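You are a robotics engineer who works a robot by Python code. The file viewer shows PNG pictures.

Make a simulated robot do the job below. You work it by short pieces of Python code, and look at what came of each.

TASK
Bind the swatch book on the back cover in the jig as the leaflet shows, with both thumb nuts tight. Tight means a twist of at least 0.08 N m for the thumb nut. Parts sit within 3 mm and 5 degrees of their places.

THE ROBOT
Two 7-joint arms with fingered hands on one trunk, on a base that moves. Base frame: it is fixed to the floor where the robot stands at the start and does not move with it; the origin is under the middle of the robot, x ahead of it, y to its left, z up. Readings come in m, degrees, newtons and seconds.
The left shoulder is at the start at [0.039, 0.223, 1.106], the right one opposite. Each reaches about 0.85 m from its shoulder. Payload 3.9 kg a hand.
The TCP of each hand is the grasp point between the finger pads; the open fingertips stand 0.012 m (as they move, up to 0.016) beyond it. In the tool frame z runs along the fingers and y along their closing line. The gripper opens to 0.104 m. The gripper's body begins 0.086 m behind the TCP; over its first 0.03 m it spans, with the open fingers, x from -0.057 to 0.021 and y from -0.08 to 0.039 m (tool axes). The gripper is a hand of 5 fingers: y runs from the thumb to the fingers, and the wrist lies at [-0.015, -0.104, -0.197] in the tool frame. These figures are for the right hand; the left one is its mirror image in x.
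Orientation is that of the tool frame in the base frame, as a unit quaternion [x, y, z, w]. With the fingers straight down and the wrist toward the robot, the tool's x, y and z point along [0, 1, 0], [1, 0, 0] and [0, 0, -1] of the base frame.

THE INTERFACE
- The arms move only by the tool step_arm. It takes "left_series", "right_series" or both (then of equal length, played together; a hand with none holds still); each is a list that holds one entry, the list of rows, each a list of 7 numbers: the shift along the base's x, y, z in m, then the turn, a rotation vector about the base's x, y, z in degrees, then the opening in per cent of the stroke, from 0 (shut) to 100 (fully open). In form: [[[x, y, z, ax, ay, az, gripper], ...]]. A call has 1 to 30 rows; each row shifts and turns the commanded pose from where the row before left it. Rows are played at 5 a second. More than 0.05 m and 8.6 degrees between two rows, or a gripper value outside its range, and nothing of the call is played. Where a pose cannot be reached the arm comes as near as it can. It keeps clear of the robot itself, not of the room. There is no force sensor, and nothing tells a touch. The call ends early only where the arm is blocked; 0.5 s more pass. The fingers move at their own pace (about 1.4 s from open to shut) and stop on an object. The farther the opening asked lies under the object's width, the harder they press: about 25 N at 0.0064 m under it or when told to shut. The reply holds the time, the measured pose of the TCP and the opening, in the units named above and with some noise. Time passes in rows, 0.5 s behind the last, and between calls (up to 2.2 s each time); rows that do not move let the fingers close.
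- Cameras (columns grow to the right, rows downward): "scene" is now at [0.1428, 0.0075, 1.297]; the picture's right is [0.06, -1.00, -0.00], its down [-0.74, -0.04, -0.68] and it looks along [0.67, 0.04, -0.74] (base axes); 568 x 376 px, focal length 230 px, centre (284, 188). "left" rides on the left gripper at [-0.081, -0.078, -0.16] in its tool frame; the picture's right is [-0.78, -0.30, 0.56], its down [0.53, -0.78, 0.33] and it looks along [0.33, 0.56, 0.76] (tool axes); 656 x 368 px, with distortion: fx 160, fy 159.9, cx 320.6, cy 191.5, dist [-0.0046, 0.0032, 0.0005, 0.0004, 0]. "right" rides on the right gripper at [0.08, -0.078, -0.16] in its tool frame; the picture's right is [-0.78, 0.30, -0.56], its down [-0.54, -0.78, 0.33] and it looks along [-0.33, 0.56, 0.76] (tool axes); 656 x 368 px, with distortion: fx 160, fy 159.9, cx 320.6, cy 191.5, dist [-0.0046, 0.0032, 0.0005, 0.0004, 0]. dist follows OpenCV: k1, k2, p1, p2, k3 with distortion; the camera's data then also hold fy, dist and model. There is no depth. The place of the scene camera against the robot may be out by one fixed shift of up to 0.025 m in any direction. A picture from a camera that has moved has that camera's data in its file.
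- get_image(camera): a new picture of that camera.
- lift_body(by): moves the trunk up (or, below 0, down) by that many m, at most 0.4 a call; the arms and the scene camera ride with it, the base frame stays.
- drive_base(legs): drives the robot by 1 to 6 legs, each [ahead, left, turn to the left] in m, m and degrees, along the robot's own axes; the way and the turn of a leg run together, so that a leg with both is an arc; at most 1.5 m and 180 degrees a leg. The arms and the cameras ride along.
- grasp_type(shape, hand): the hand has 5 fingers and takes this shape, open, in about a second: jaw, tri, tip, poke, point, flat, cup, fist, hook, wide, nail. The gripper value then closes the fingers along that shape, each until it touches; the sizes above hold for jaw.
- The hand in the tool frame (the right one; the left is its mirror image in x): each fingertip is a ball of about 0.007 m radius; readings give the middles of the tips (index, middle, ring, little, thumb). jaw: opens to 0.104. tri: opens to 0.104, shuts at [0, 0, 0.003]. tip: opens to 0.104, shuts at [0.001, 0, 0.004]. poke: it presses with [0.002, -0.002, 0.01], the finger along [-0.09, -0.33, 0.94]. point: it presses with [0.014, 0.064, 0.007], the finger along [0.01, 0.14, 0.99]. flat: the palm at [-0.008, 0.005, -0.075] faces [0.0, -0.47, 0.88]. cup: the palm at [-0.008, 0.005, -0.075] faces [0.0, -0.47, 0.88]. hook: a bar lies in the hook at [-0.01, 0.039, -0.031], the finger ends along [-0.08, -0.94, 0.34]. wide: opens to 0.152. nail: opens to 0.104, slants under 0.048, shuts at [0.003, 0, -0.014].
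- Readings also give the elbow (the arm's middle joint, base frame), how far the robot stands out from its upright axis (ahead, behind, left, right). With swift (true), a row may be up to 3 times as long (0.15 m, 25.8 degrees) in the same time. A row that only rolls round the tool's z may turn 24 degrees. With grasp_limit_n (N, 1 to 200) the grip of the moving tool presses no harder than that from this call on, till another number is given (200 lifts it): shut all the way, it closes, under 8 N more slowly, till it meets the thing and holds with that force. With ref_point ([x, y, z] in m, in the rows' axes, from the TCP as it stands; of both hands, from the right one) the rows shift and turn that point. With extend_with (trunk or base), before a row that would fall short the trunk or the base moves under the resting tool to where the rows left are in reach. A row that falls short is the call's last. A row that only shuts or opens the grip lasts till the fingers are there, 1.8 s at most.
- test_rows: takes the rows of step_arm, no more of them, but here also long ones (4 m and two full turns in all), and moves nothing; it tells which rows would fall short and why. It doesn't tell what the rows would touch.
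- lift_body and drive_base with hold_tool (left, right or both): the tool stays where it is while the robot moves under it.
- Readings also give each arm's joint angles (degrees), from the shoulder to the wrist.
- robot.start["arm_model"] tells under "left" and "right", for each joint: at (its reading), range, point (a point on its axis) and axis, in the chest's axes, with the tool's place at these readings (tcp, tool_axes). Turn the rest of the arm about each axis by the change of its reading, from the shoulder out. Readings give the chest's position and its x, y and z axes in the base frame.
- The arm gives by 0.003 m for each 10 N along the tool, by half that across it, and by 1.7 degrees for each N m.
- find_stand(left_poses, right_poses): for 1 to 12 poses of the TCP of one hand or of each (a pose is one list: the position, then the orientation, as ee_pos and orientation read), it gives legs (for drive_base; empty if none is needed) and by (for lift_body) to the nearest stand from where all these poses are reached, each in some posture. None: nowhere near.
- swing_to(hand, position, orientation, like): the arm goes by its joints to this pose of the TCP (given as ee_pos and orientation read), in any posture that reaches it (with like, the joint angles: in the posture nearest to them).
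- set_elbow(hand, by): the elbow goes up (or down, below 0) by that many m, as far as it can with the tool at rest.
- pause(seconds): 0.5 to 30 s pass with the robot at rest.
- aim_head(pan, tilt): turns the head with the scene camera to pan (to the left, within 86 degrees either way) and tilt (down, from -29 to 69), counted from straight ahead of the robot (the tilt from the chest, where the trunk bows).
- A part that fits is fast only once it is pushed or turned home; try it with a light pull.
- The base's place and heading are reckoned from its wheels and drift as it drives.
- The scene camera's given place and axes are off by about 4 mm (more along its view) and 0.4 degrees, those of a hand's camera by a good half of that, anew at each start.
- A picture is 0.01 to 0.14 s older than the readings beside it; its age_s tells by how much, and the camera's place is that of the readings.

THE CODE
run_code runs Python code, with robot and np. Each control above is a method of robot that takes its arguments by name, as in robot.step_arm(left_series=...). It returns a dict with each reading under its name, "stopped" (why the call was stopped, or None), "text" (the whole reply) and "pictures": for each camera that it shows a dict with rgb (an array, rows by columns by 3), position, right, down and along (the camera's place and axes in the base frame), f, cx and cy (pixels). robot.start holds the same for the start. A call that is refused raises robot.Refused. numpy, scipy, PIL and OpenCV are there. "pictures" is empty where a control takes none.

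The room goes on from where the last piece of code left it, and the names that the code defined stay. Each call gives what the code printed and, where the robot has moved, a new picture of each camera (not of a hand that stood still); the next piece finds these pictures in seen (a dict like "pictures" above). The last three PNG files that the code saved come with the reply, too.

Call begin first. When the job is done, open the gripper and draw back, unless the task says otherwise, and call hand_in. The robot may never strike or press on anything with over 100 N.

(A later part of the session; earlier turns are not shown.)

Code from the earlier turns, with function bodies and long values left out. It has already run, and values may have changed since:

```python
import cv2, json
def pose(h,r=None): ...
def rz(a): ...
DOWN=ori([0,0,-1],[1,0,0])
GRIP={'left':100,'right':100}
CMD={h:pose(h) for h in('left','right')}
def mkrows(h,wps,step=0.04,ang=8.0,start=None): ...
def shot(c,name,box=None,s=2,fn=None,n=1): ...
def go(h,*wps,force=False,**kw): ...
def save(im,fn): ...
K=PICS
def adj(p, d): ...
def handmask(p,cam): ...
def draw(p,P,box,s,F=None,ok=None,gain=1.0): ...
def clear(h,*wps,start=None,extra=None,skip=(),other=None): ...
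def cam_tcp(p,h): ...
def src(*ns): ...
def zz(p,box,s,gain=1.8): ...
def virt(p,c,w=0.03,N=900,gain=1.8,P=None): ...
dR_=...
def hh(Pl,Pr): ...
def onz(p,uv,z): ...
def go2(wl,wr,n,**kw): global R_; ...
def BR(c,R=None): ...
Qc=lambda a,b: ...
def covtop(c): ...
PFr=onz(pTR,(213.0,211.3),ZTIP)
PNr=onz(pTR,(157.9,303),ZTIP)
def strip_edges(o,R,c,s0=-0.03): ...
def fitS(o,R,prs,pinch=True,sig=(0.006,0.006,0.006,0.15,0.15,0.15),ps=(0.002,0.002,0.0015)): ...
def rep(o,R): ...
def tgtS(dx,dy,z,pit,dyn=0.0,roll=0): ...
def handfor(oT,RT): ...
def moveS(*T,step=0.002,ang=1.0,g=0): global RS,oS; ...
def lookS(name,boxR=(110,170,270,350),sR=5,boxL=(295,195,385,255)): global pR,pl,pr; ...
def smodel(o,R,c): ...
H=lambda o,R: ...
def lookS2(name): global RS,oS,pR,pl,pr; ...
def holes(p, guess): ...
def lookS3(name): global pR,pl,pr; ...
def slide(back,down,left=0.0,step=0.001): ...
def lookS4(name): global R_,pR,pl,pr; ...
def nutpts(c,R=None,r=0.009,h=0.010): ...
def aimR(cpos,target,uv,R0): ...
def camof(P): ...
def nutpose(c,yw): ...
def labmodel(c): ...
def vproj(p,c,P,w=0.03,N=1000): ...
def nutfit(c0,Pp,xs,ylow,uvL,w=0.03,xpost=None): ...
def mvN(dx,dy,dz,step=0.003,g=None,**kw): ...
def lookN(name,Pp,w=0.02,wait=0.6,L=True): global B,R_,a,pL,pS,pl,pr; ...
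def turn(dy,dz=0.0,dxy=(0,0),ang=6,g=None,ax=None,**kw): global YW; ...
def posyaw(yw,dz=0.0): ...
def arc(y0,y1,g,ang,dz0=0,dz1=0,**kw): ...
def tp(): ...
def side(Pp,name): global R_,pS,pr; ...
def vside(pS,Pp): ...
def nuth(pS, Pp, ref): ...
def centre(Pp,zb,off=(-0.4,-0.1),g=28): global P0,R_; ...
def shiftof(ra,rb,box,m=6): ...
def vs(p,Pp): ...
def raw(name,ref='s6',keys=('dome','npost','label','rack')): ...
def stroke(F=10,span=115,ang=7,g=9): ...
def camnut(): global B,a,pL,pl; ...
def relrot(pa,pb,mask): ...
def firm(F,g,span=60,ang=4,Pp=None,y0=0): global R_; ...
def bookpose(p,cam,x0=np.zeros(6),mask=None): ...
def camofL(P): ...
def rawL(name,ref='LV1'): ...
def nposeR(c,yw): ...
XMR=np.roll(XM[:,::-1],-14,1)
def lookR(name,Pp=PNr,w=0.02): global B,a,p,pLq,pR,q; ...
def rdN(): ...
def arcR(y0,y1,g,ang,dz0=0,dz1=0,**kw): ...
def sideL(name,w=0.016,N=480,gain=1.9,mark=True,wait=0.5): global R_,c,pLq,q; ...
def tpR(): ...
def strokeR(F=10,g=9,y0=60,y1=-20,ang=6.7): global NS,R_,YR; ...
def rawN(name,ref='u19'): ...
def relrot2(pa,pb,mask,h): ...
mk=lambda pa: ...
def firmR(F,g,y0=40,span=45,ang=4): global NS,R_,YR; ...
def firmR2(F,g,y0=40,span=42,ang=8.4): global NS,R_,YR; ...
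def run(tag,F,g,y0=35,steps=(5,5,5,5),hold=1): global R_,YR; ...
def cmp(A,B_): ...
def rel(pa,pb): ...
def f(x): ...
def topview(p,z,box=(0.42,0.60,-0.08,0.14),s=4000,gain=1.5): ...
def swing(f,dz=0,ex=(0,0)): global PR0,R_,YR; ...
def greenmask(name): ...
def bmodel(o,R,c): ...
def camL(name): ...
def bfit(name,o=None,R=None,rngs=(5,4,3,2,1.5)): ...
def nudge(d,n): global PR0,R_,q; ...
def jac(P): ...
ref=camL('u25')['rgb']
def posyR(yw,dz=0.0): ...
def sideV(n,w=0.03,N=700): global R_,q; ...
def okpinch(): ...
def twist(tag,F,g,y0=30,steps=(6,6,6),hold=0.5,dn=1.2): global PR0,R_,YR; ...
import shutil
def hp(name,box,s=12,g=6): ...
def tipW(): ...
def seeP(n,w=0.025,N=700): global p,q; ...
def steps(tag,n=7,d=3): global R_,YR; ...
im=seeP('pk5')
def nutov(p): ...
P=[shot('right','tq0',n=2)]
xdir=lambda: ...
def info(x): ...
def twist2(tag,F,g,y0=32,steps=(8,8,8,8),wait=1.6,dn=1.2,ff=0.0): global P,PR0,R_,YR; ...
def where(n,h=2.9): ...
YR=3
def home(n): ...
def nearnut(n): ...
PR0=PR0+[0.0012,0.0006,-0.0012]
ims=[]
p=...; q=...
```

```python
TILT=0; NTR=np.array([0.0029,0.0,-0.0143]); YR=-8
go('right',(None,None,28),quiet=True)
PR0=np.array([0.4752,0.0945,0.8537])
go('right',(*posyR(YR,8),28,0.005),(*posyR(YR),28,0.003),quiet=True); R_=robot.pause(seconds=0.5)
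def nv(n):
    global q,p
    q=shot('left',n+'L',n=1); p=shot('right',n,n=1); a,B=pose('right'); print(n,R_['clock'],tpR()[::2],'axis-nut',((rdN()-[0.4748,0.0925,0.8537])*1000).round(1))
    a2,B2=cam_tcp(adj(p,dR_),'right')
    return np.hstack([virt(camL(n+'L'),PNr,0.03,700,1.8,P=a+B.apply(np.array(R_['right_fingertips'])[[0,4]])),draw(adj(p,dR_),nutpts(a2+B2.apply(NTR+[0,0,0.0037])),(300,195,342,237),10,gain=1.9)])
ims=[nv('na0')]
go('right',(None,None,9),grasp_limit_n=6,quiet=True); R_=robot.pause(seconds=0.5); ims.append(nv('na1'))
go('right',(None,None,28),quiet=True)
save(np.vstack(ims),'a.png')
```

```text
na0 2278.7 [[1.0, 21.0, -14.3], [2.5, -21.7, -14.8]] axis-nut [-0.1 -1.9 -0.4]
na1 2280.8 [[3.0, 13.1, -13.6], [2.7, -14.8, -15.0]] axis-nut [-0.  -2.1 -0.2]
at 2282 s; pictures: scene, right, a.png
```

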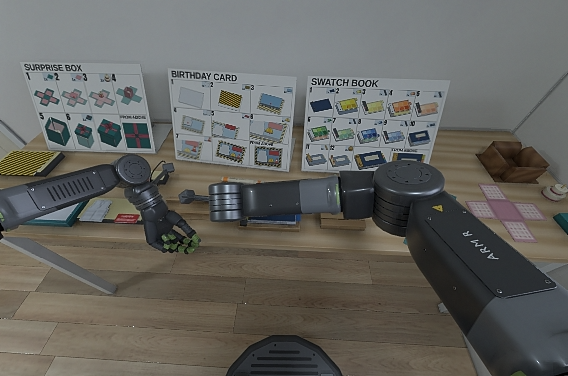

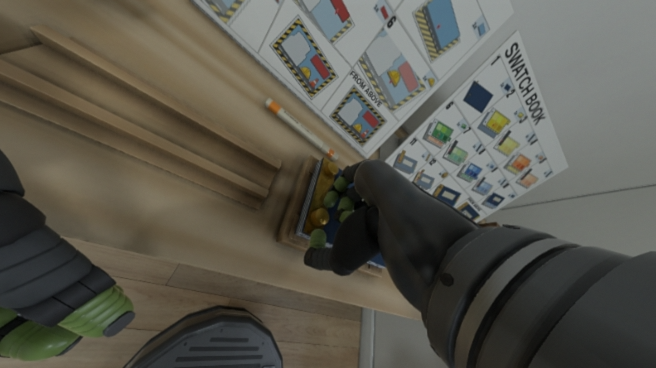

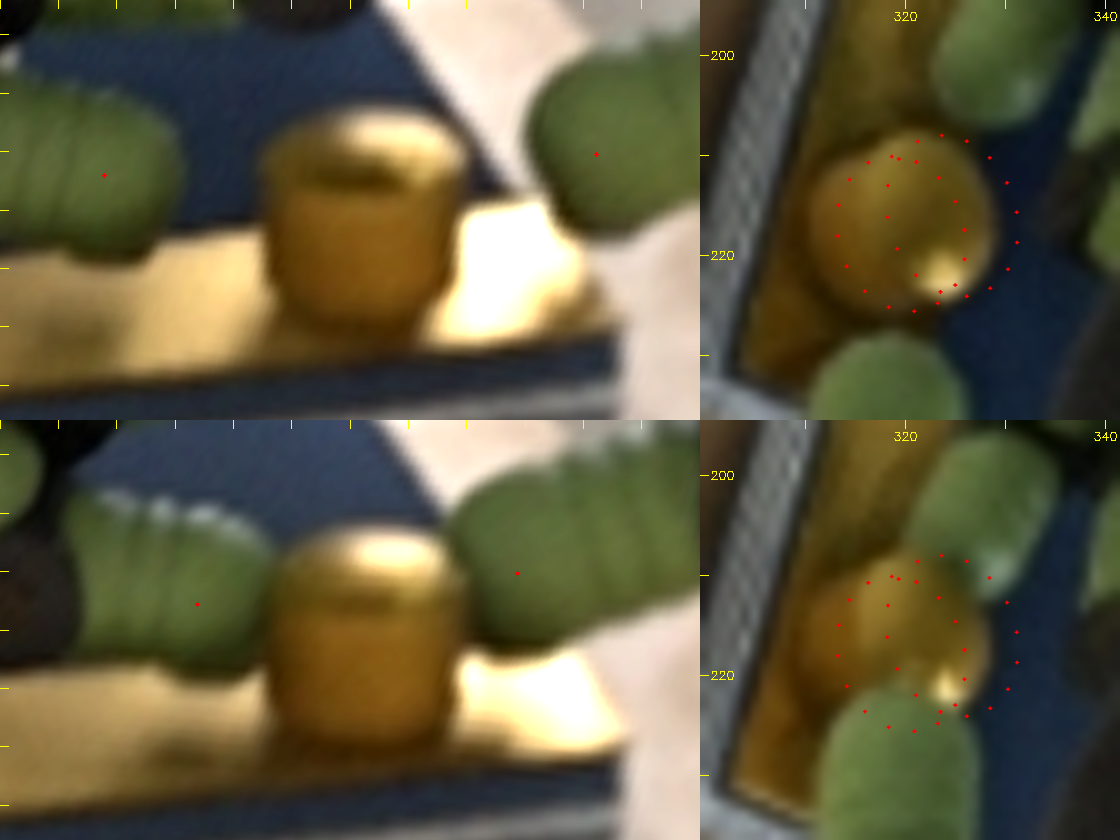

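```python
TILT=-2; PR0=PR0+[0,0.0022,-0.0016]; go('right',(*posyR(YR),28,0.003),quiet=True); R_=robot.pause(seconds=0.5)
ims=[nv('nb0')]
def sound(): t=np.array(tpR()); return t[0,1]>10.5 and t[2,1]<-10.5 and abs(t[0,0]-2.9)<3.5 and abs(t[2,0]-2.9)<3.5
go('right',(None,None,9),grasp_limit_n=6,quiet=True); ims.append(nv('nb1'))
if sound():
    go('right',(None,None,5),grasp_limit_n=12,quiet=True); nv('nb2')
    for i in range(2):
        if sound(): R_=robot.pause(seconds=0.6); im=nv('nb3')
    ims.append(im)
t=np.array(tpR())
if t[0,1]-t[2,1]>17: go('right',(None,None,28),quiet=True)
else: print('off, lifting'); go('right',(CMD['right'][0]+[0,0,0.016],None,None,0.008),grasp_limit_n=3,quiet=True)
q=shot('left','nb4',n=2); where('nb4')
save(np.vstack(ims),'a.png')
```

```text
nb0 2283.4 [[1.0, 22.1, -14.6], [1.8, -23.5, -14.6]] axis-nut [ 0.5  1.1 -0.2]
nb1 2285.0 [[3.1, 13.2, -12.2], [3.3, -15.8, -14.8]] axis-nut [0.7 0.9 0. ]
nb2 2285.6 [[3.1, 13.2, -12.2], [3.3, -15.8, -14.8]] axis-nut [0.6 1.  0.1]
nb3 2286.2 [[3.1, 13.2, -12.2], [3.3, -15.8, -14.8]] axis-nut [0.6 0.9 0.1]
nb3 2286.8 [[3.1, 13.2, -12.2], [3.3, -15.8, -14.8]] axis-nut [0.6 0.9 0.1]
   far nut px [-2.5   0.75] xy if up [-1.3  5.6] if down [-0.8 -0.7]
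at 2288 s; pictures: scene, right, a.png
```

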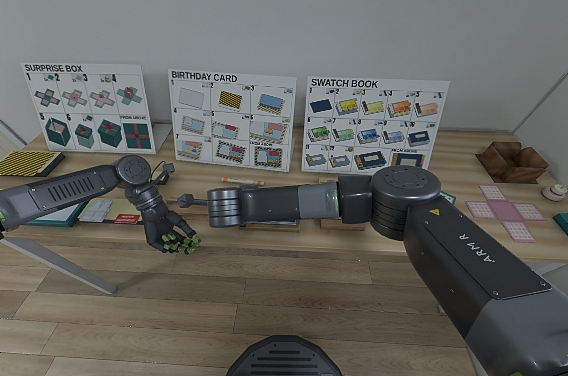

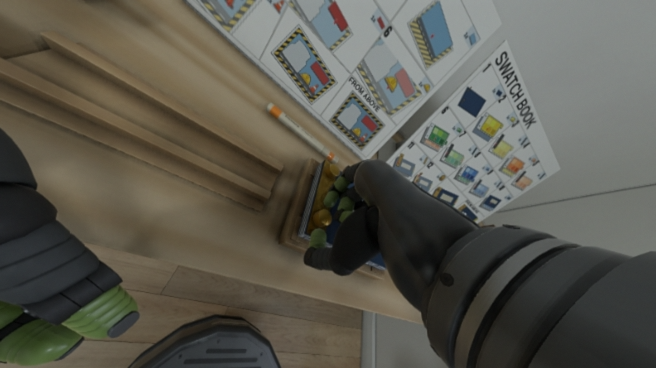

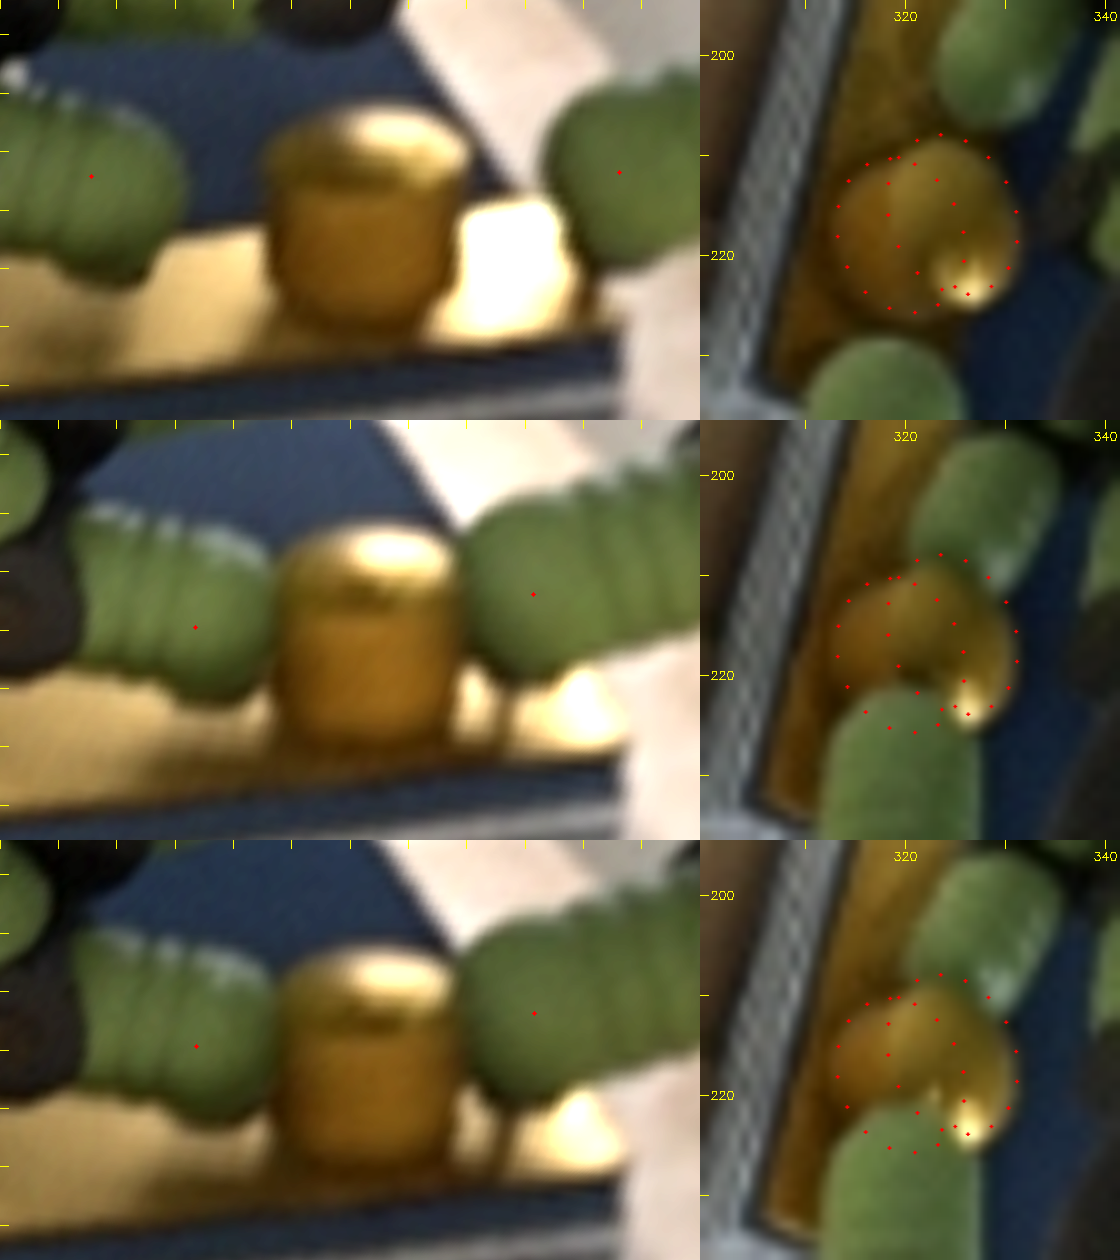

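```python
bt3={'thumb':(313,222,328,232),'index':(321,199,334,210)}
def info(x): return {k:np.round(shiftof(P[0]['rgb'],x['rgb'],b),2).tolist() for k,b in bt3.items()}
def mk(pa):
    m=(XMR|handmask(pa,'right')).astype(np.uint8); m[190:280,305:400]=1; return cv2.dilate(m,np.ones((41,41),np.uint8))
def twist3(tag,F,g,y0=10,steps=(8,8),wait=1.0):
    global R_,YR,PR0,P
    if abs(y0+5-YR)>1: arcR(YR,y0+5,28,8.4,0.5,0.5)
    arcR(y0+5,y0,28,6,0.5,0); YR=y0; R_=robot.pause(seconds=0.5); im0=nv(tag+'op')
    go('right',(None,None,g),grasp_limit_n=F,quiet=True); print('closed',tpR()[::2])
    if sound() and wait: R_=robot.pause(seconds=wait)
    P=[shot('right',tag+'0',n=1)]; print('waited',tpR()[::2])
    for i,s in enumerate(steps):
        if not sound(): print('pinch not sound, stop'); break
        arcR(YR,YR-s,g,8.4); YR-=s; P.append(shot('right',tag+str(i+1),n=1)); print(YR,tpR()[::2],info(P[-1]))
    R_=robot.pause(seconds=0.5); im1=nv(tag+'h'); P.append(K[tag+'h']); print('   held',info(P[-1])); t=np.array(tpR())
    if t[0,1]-t[2,1]<17:
        print('PAD OFF: lifting first',tpR()); go('right',(CMD['right'][0]+[0,0,0.016],None,None,0.008),grasp_limit_n=3,quiet=True); go('right',(None,None,28),quiet=True); save(np.vstack([im0,im1]),'a.png'); return
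    go('right',(None,None,28),quiet=True); R_=robot.pause(seconds=0.5); im2=nv(tag+'o'); P.append(K[tag+'o'])
    print('settle',rel(P[-3],P[-2]),'release',rel(P[-2],P[-1])); where(tag+'oL'); save(np.vstack([im0,im1,im2]),'a.png')
PR0=PR0+[-0.0003,-0.0003,0]
twist3('z1',20,1)
```

```text
z1op 2290.5 [[1.9, 22.3, -13.8], [2.5, -23.4, -14.4]] axis-nut [-0.2  0.6 -1.7]
closed [[3.3, 13.6, -13.3], [1.7, -13.5, -14.5]]
waited [[3.3, 13.6, -13.3], [1.7, -13.5, -14.5]]
2 [[3.3, 13.6, -13.3], [0.4, -13.9, -14.3]] {'thumb': [1.18, 1.21], 'index': [-0.31, -0.04]}
-6 [[3.3, 13.6, -13.3], [0.4, -13.9, -14.3]] {'thumb': [1.66, 1.69], 'index': [-0.26, 0.02]}
z1h 2294.9 [[3.3, 13.6, -13.3], [0.4, -13.9, -14.3]] axis-nut [ 0.9  0.4 -1.3]
   held {'thumb': [1.2, 1.63], 'index': [-0.23, -0.12]}
z1o 2296.9 [[2.6, 22.0, -13.7], [2.1, -22.7, -15.0]] axis-nut [ 0.5 -0.  -1.8]
settle ([-0.34, -0.09, 0.01], [0.042, -0.014, 0.071]) release ([0.17, -0.62, -0.07], [0.046, -0.034, 0.126])
   far nut px [-2.    1.25] xy if up [-1.3  4.9] if down [-0.8 -1.4]
at 2297 s; pictures: scene, a.png
```

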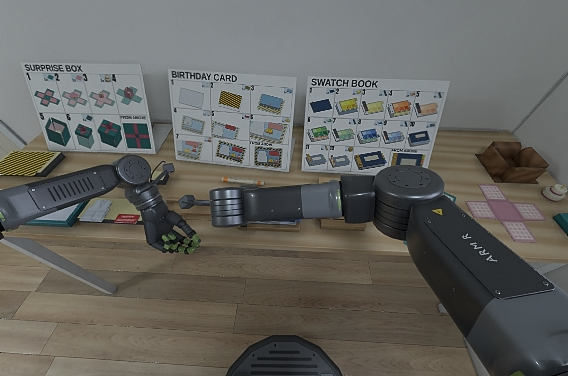

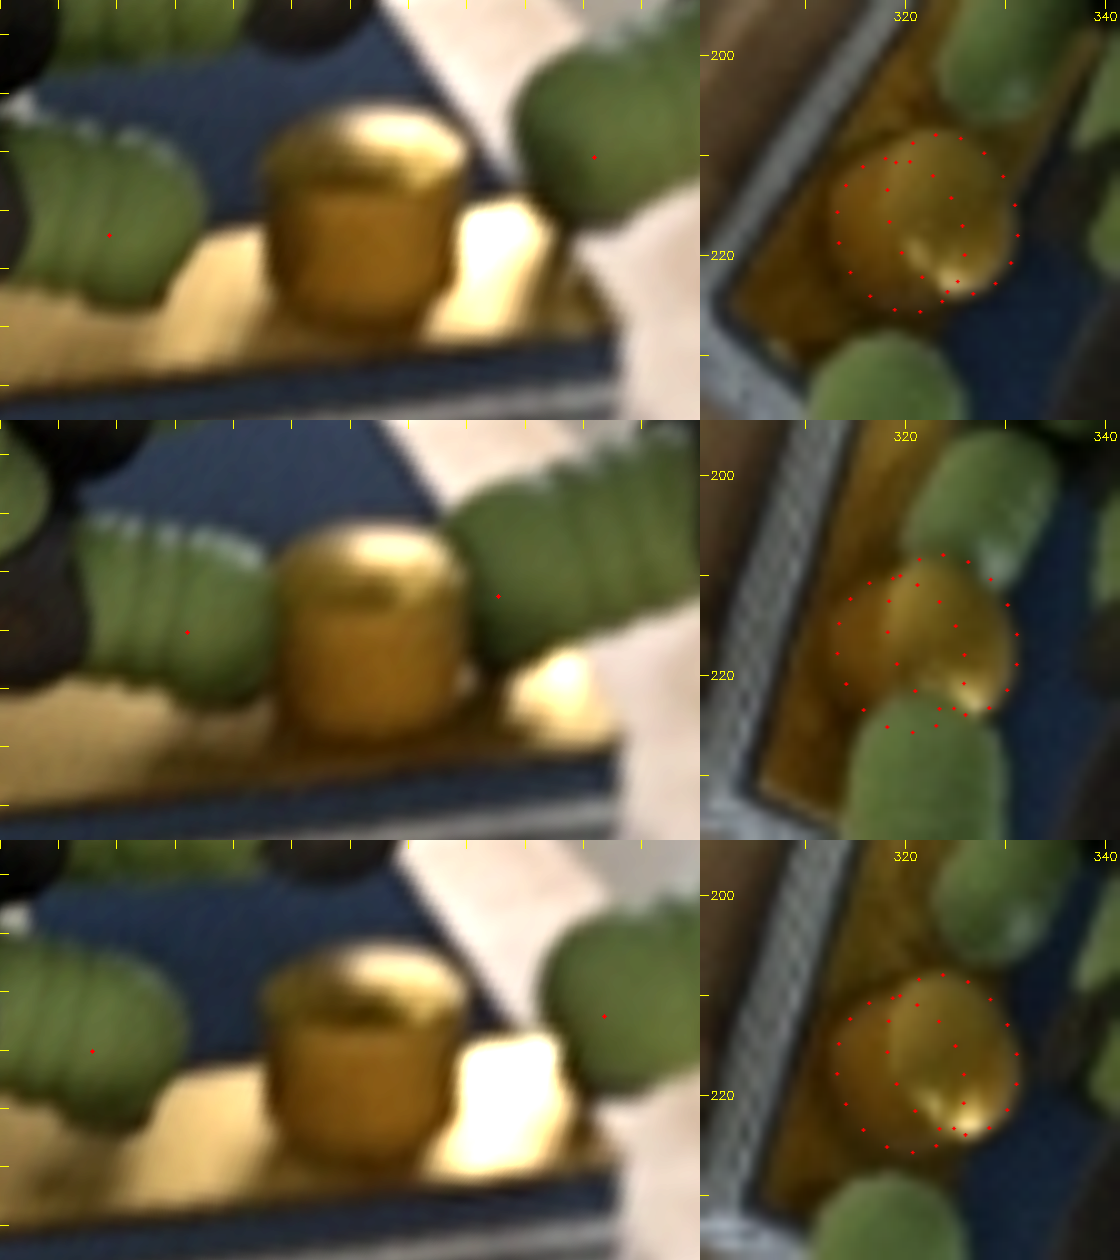

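```python
twist3('z2',30,0,y0=14,steps=(8,8,8),wait=1.5)
```

```text
z2op 2299.2 [[2.6, 22.0, -13.7], [2.1, -22.7, -15.0]] axis-nut [ 0.2  1.5 -2.4]
closed [[4.1, 12.9, -13.0], [2.4, -15.3, -14.5]]
waited [[4.1, 12.9, -13.0], [2.4, -15.3, -14.5]]
6 [[4.1, 12.9, -13.0], [1.3, -15.1, -14.9]] {'thumb': [1.27, 0.62], 'index': [-0.26, -0.14]}
-2 [[4.1, 12.9, -13.0], [0.5, -13.9, -14.7]] {'thumb': [1.74, 0.74], 'index': [-0.51, -0.32]}
-10 [[4.1, 12.9, -13.0], [0.5, -13.9, -14.7]] {'thumb': [2.03, 0.59], 'index': [-0.36, -0.83]}
z2h 2304.2 [[4.1, 12.9, -13.0], [0.5, -13.9, -14.7]] axis-nut [ 0.2  0.2 -0.8]
   held {'thumb': [1.76, 0.71], 'index': [-0.47, -0.6]}
z2o 2306.3 [[2.3, 21.7, -12.7], [2.1, -23.1, -15.2]] axis-nut [-0.5 -0.6 -1.6]
settle ([-0.26, -0.0, 0.06], [-0.054, -0.057, 0.277]) release ([-0.95, -0.88, 0.18], [0.132, -0.035, 0.235])
   far nut px [-1.75  1.5 ] xy if up [-1.3  4.5] if down [-0.8 -1.7]
at 2306 s; pictures: scene, right, a.png
```

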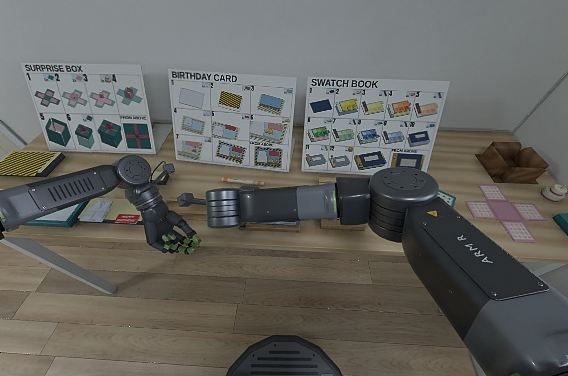

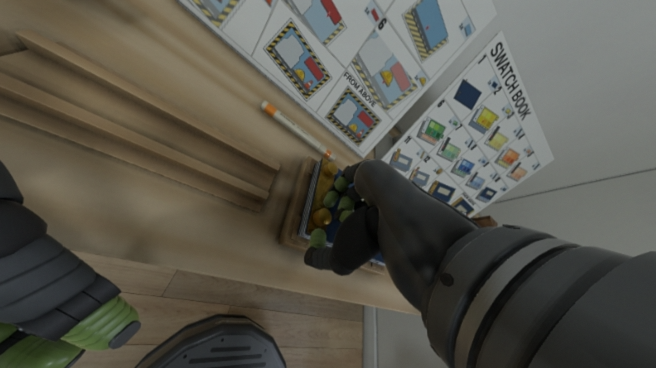

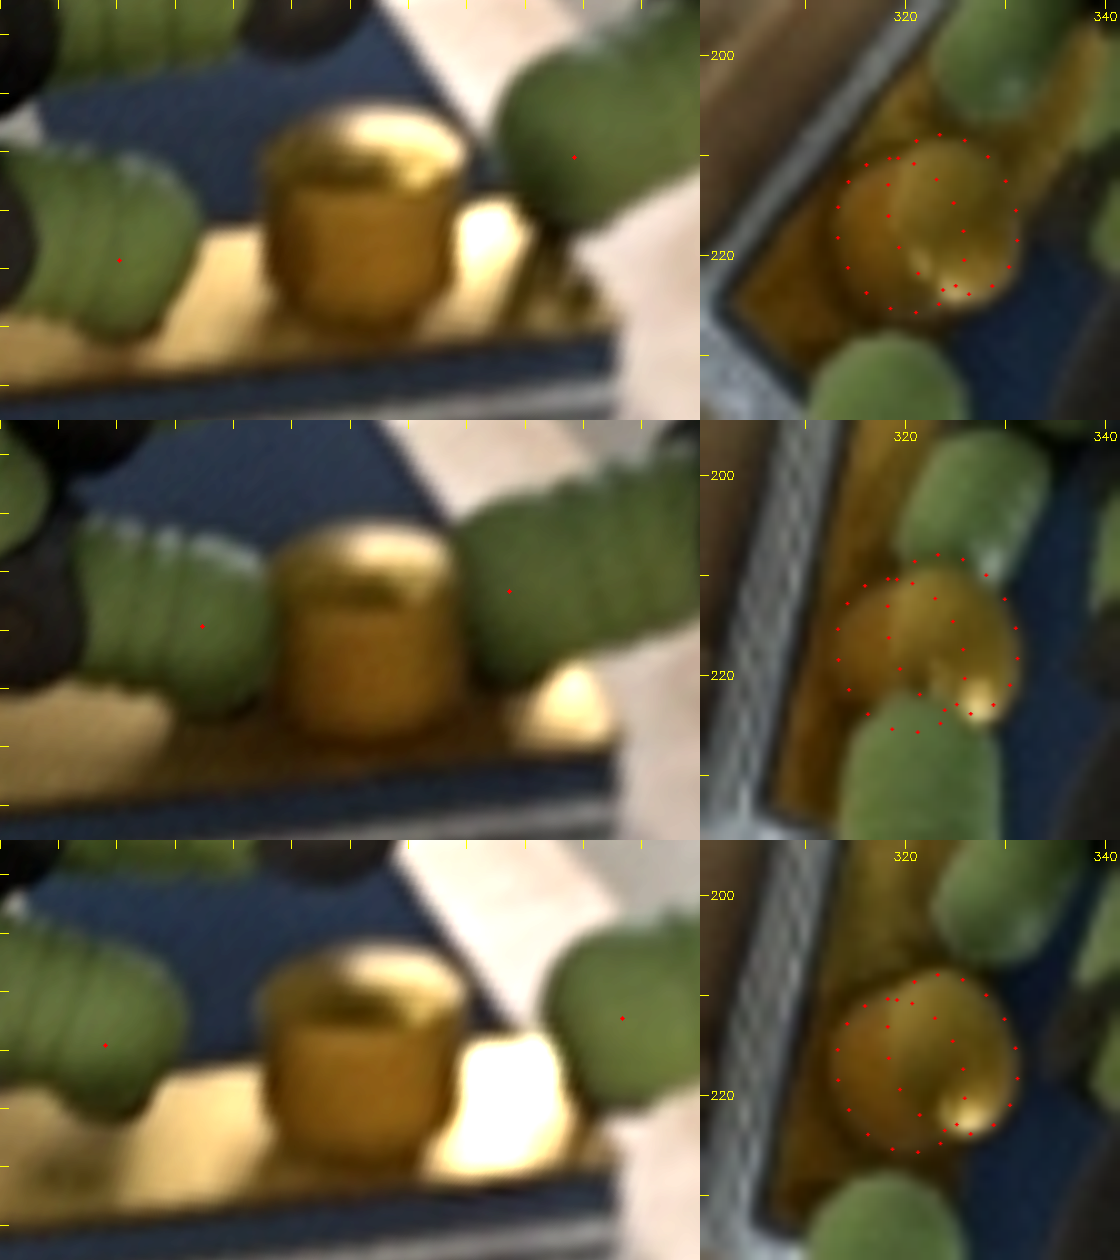

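```python
PR0=PR0+[0,0,0.0004]
twist3('z3',30,0,y0=16,steps=(8,16),wait=1.0); shutil.copy('a.png','b.png')
twist3('z4',30,0,y0=16,steps=(8,8,8),wait=1.0)
```

```text
z3op 2308.5 [[2.3, 21.7, -12.7], [2.1, -23.1, -15.2]] axis-nut [ 0.9  0.8 -0.8]
closed [[2.7, 13.4, -12.9], [1.0, -15.4, -15.0]]
waited [[2.7, 13.4, -12.9], [1.0, -15.4, -15.0]]
8 [[2.7, 13.4, -12.9], [-0.1, -14.8, -15.0]] {'thumb': [1.16, 0.45], 'index': [-0.04, -0.09]}
-8 [[2.7, 13.4, -12.9], [-2.2, -14.2, -14.5]] {'thumb': [2.45, 3.68], 'index': [-0.28, -0.75]}
z3h 2313.2 [[2.7, 13.4, -12.9], [-2.2, -14.2, -14.5]] axis-nut [2.7 2.5 1.1]
   held {'thumb': [2.28, 3.99], 'index': [-0.33, -0.75]}
z3o 2315.3 [[2.4, 22.4, -13.1], [1.9, -23.6, -14.4]] axis-nut [ 1.2 -0.2 -0.2]
settle ([-0.04, -0.16, -0.34], [0.036, -0.029, -0.076]) release ([-2.38, -0.8, 1.16], [-0.009, -0.081, 0.672])
   far nut px [-2.    1.25] xy if up [-1.3  4.9] if down [-0.8 -1.4]
z4op 2317.5 [[2.4, 22.4, -13.1], [1.9, -23.6, -14.4]] axis-nut [ 0.7 -0.1 -0.3]
closed [[3.7, 12.8, -14.5], [2.5, -15.1, -15.5]]
waited [[3.0, 13.3, -13.1], [2.5, -15.1, -15.5]]
8 [[4.4, 12.9, -12.0], [0.6, -14.6, -15.2]] {'thumb': [1.25, 0.35], 'index': [-0.34, -0.51]}
0 [[4.4, 12.9, -12.0], [0.0, -13.7, -15.6]] {'thumb': [2.24, 0.95], 'index': [-0.78, -0.42]}
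-8 [[4.4, 12.9, -12.0], [-1.5, -13.4, -14.9]] {'thumb': [2.27, 3.18], 'index': [-0.92, -0.66]}
z4h 2322.3 [[4.4, 12.9, -12.0], [-1.5, -13.4, -14.9]] axis-nut [ 1.1  2.3 -0.5]
   held {'thumb': [2.22, 3.29], 'index': [-0.47, -0.8]}
z4o 2324.4 [[2.4, 22.0, -12.2], [2.4, -22.6, -15.3]] axis-nut [ 0.2  0.1 -1.1]
settle ([0.22, -0.04, -0.12], [0.041, 0.002, -0.119]) release ([-1.73, -0.86, 1.07], [0.034, -0.083, 0.464])
   far nut px [-2.    1.25] xy if up [-1.3  4.9] if down [-0.8 -1.4]
at 2324 s; pictures: scene, b.png, a.png
```

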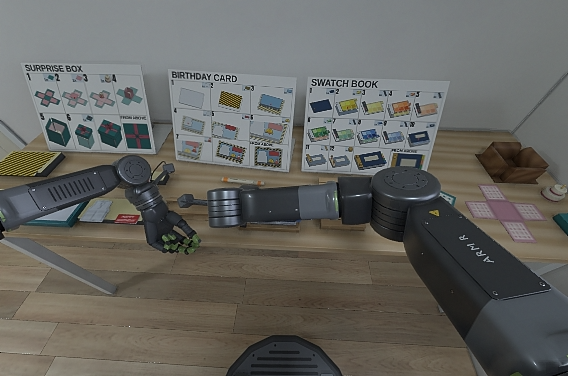

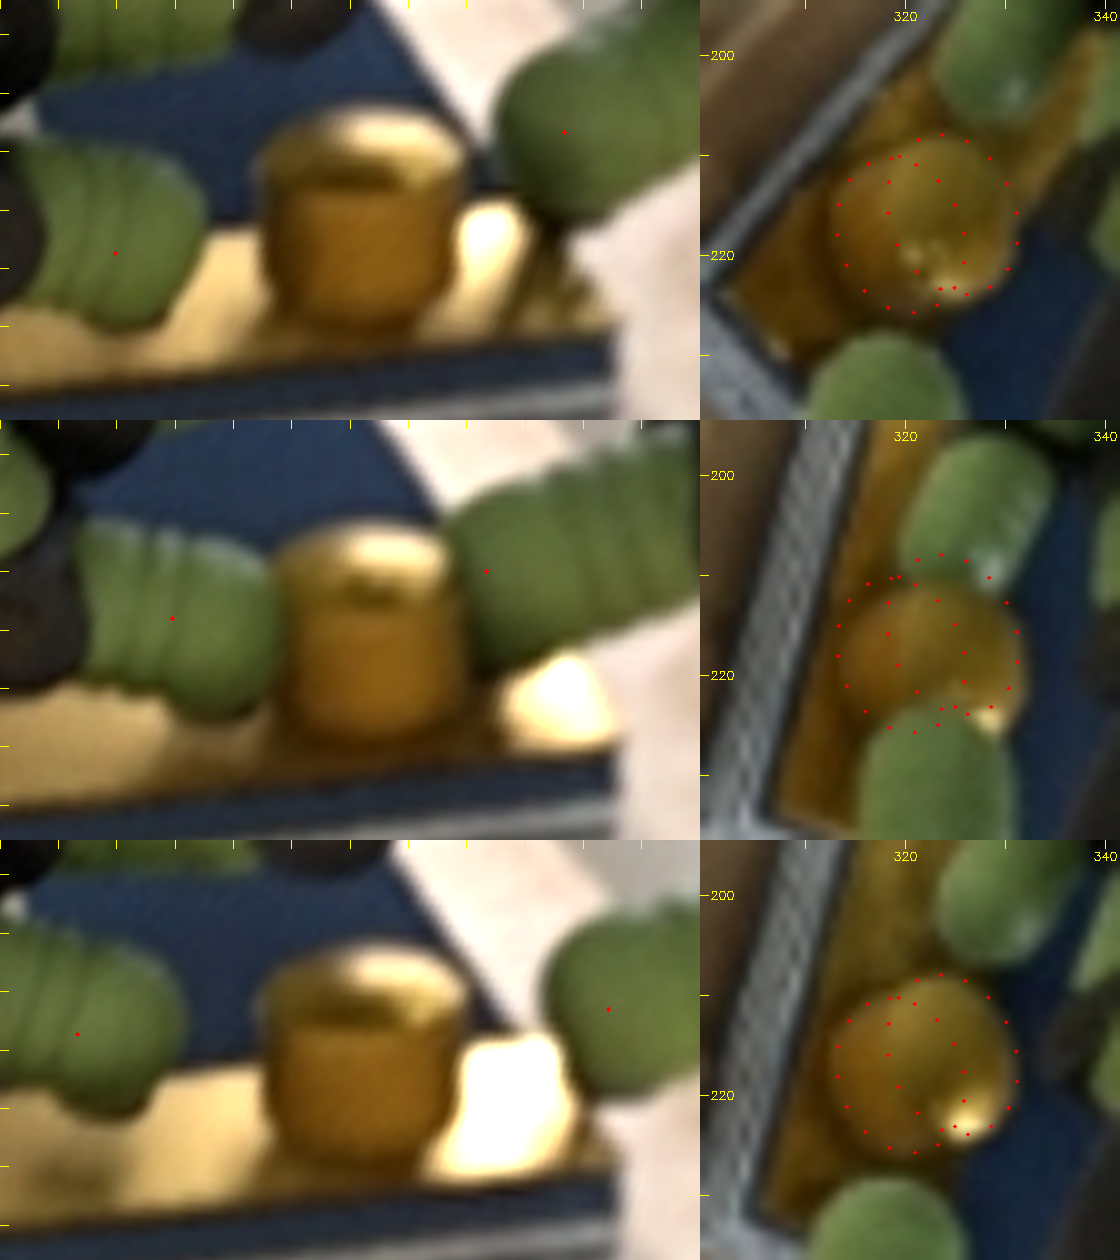

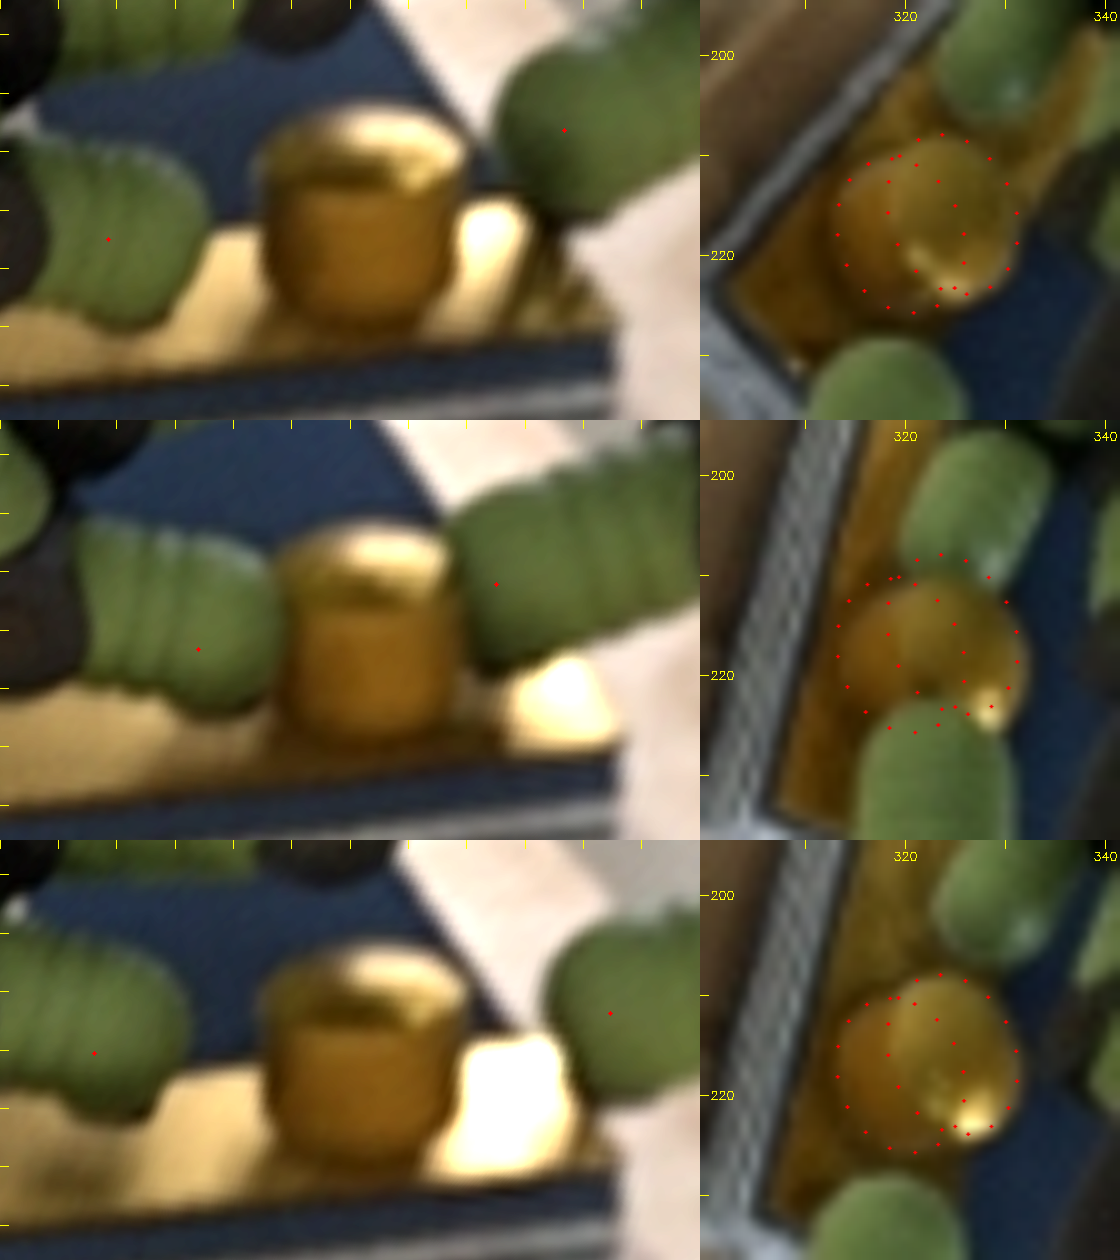

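```python
PRnear=PR0.copy(); print(PRnear); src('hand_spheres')
go('right',(CMD['right'][0]+[0,0,0.03],None,None,0.008),quiet=True)
PF2=np.array([0.5453-0.0008,0.0896-0.001,0.8537])
PR0=PRnear+(PF2-[0.4748,0.0925,0.8537])+[0,0.0006,0.030]
for yw in (45,30,10): print(yw,hh(pose('left'),posyR(yw,-30))[0]); clear('right',posyR(yw,-30),start=posyR(yw),other=pose('left'),skip=('posts','stack','jig'))
YR=28; go('right',(*posyR(YR),28,0.015),ang=6); R_=robot.pause(seconds=0.5)
print(robot.test_rows(right_series=[mkrows('right',[(*posyR(y_,-30),28) for y_ in (28,36,45,36,28,20,12)],0.04,9)[0]])['text'][:120])
def nv(n):
    global q,p
    q=shot('left',n+'L',n=1); p=shot('right',n,n=1); a,B=pose('right'); print(n,R_['clock'],tpR()[::2],'axis-nut',((rdN()-PF2)*1000).round(1))
    a2,B2=cam_tcp(adj(p,dR_),'right')
    return np.hstack([virt(camL(n+'L'),PFr-[0.025,0,0],0.048,700,1.8,P=a+B.apply(np.array(R_['right_fingertips'])[[0,4]])),draw(adj(p,dR_),nutpts(a2+B2.apply(NTR+[0,0,0.0037+max(0,rdN()[2]-0.8537)*(rdN()[2]>0.858)])),(300,195,342,237),10,gain=1.9)])
im0=nv('fa0')
PR0=PR0-[0,0,0.018]; go('right',(*posyR(YR),28,0.006),quiet=True); R_=robot.pause(seconds=0.5)
save(np.vstack([im0,nv('fa1')]),'a.png'); save(zz(p,(240,150,420,330),5,1.8),'b.png')
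```

```text
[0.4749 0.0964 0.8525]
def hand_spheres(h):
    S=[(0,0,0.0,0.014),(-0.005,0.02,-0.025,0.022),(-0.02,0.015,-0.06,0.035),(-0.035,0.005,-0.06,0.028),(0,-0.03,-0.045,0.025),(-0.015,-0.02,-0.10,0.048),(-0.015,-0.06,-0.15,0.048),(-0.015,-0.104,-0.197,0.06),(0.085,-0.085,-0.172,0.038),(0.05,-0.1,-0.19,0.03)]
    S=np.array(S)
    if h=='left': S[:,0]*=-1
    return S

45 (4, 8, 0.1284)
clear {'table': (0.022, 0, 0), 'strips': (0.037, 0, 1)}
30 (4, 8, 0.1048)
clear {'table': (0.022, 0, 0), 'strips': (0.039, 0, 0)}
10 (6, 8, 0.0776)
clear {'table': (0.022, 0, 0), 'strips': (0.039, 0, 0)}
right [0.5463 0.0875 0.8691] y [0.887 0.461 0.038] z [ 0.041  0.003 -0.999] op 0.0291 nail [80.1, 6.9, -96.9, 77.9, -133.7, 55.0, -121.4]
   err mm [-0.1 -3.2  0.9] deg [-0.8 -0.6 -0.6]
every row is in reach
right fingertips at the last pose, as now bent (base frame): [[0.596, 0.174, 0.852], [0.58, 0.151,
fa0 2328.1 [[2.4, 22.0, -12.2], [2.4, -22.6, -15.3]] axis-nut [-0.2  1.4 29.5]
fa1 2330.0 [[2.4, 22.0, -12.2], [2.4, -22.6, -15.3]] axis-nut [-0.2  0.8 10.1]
at 2330 s; pictures: scene, right, a.png, b.png
```

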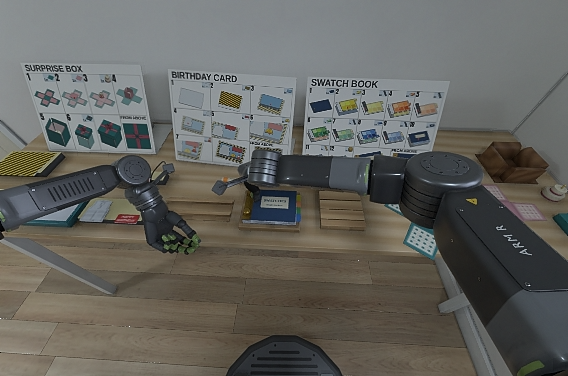

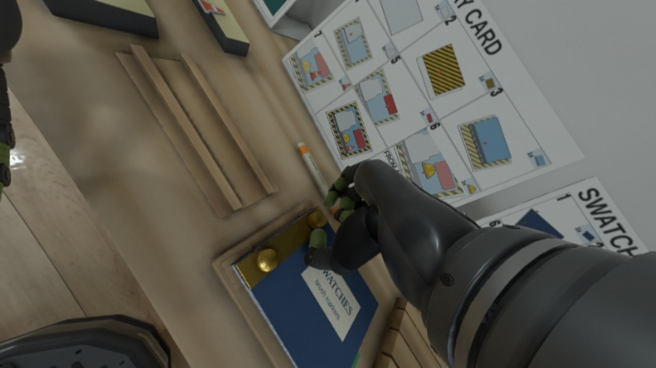

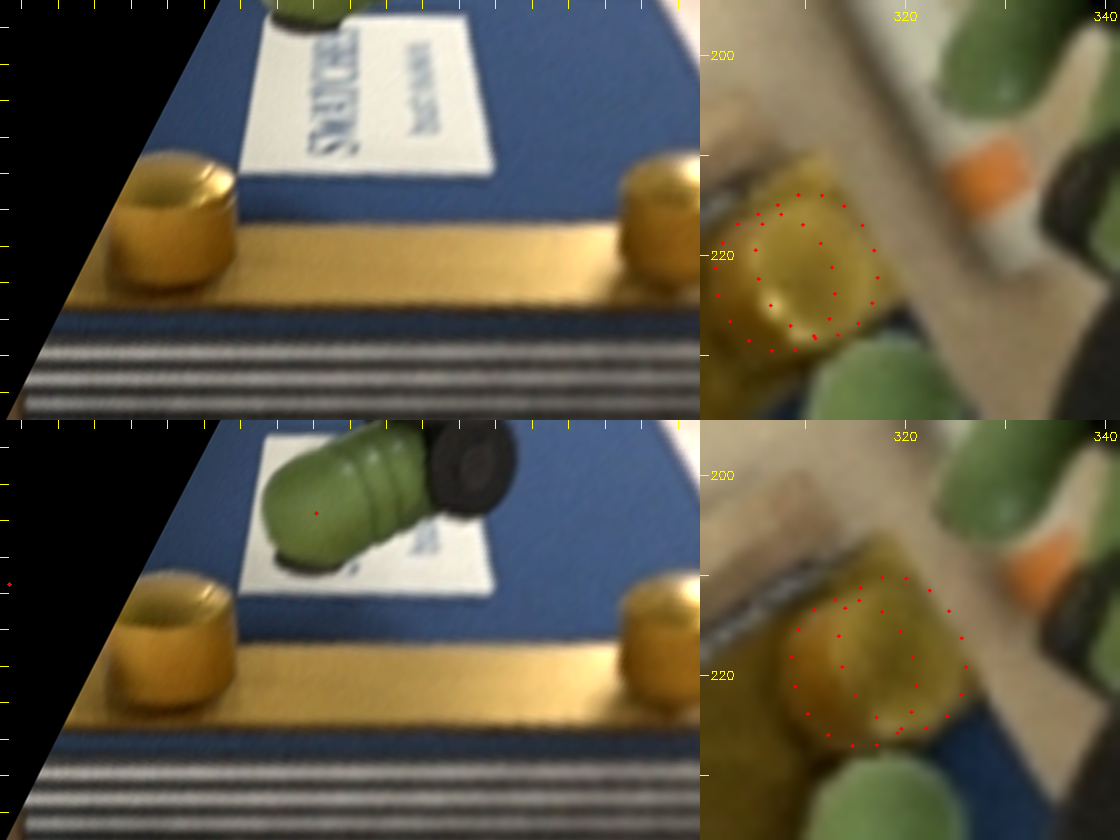

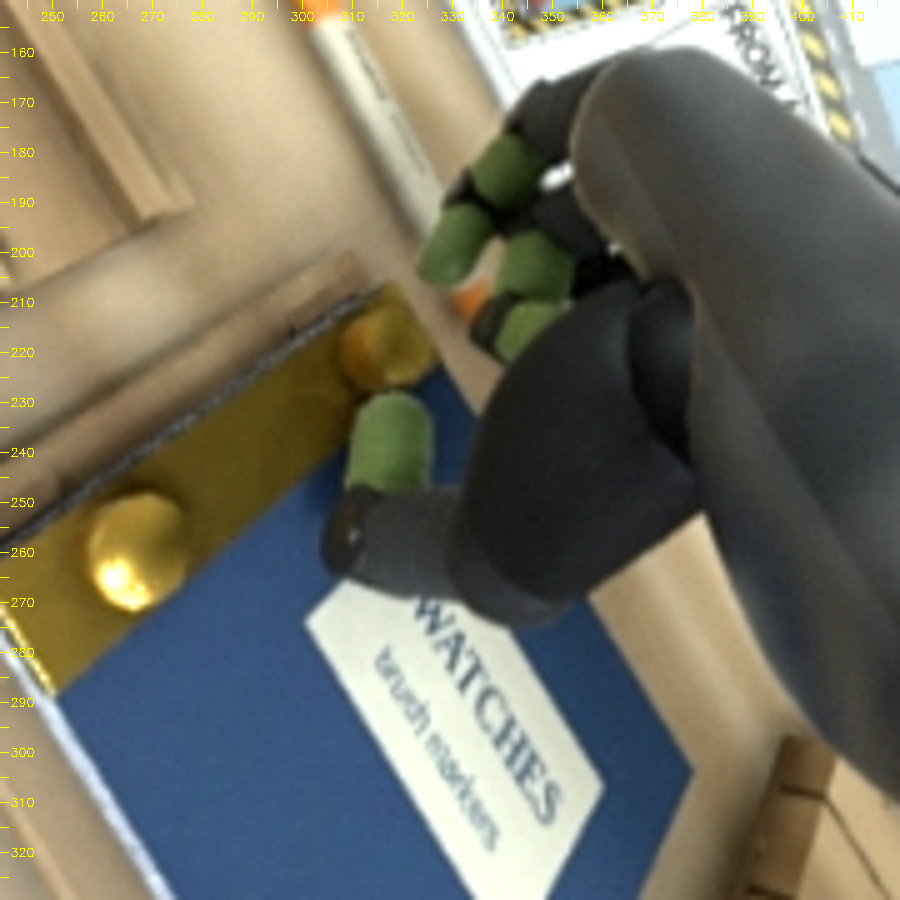

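```python
PR0=PR0+[0,0.0003,-0.0116]; go('right',(*posyR(YR),28,0.003),quiet=True); R_=robot.pause(seconds=0.5)
im0=nv('fa2'); go('right',(None,None,9),grasp_limit_n=6,quiet=True); im1=nv('fa3'); go('right',(None,None,28),quiet=True)
save(np.vstack([im0,im1]),'a.png'); where('fa3L')
```

```text
fa2 2331.6 [[2.4, 22.0, -12.2], [2.4, -22.6, -15.3]] axis-nut [-0.   2.3 -0.4]
fa3 2333.0 [[4.0, 12.4, -13.3], [3.0, -16.3, -15.1]] axis-nut [ 0.5  1.2 -0.3]
   far nut px [1. 1.] xy if up [-0.4  4.8] if down [ 0.1 -1.4]
at 2334 s; pictures: scene, right, a.png
```

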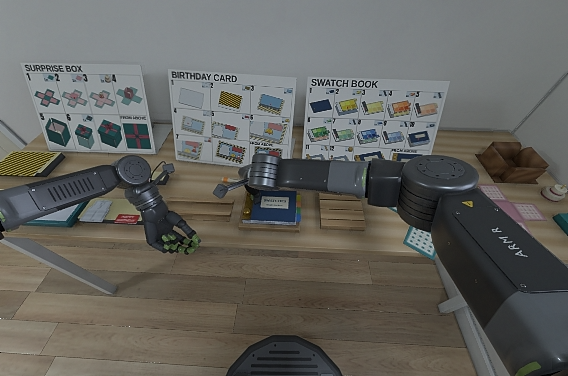

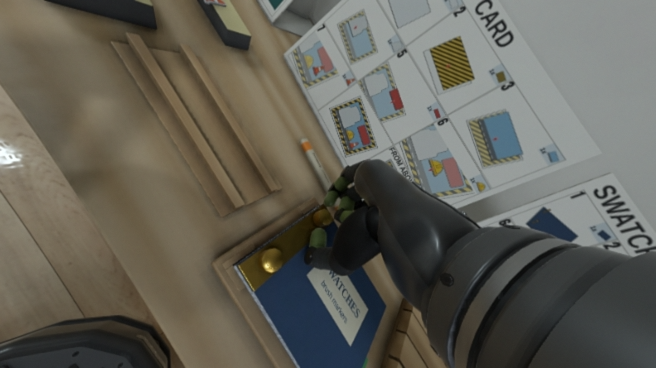

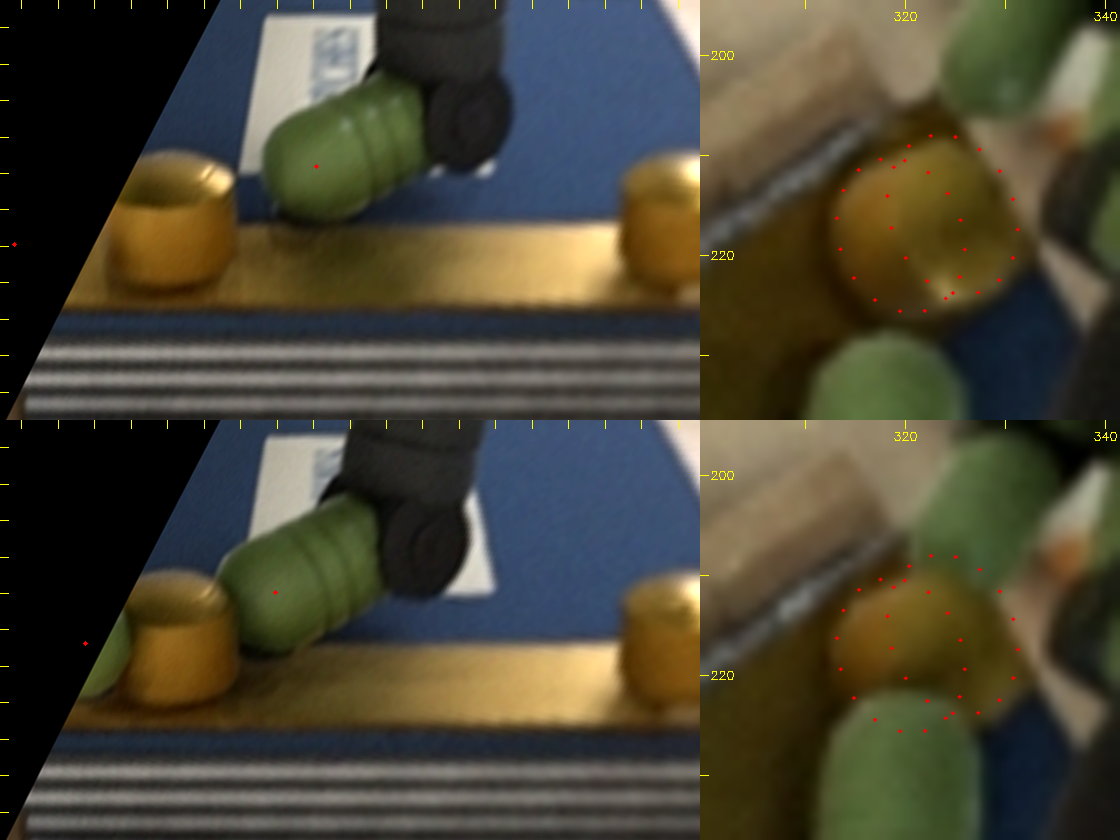

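```python
PR0=PR0+[-0.0004,-0.0004,0]
twist3('g1',30,0,y0=30,steps=(8,8,8),wait=1.0)
```

```text
g1op 2336.2 [[2.2, 22.4, -14.2], [2.1, -22.4, -15.0]] axis-nut [-0.4  1.6 -0.2]
closed [[4.0, 12.4, -13.2], [2.9, -14.2, -15.1]]
waited [[3.3, 13.5, -13.6], [2.7, -13.8, -14.9]]
22 [[3.3, 13.5, -13.6], [-0.3, -15.1, -15.1]] {'thumb': [1.52, 0.8], 'index': [0.12, -0.13]}
14 [[3.3, 13.5, -13.6], [-0.2, -13.5, -15.0]] {'thumb': [2.0, 0.56], 'index': [0.72, -0.36]}
6 [[3.6, 13.1, -13.0], [-0.2, -13.5, -15.0]] {'thumb': [1.8, 0.58], 'index': [-0.66, -1.06]}
g1h 2341.3 [[3.6, 13.1, -13.0], [-0.2, -13.5, -15.0]] axis-nut [0.6 2.8 0.9]
   held {'thumb': [1.77, 0.56], 'index': [-0.62, -0.94]}
g1o 2343.4 [[1.7, 21.3, -14.6], [2.3, -23.0, -14.1]] axis-nut [ 0.5 -0.3  0.7]
settle ([-0.04, -0.05, -0.02], [-0.022, -0.051, 0.024]) release ([-1.32, -1.14, 0.27], [0.127, -0.081, 0.287])
   far nut px [-2.5  0.5] xy if up [-1.3  5.9] if down [-0.8 -0.3]
at 2343 s; pictures: scene, right, a.png
```

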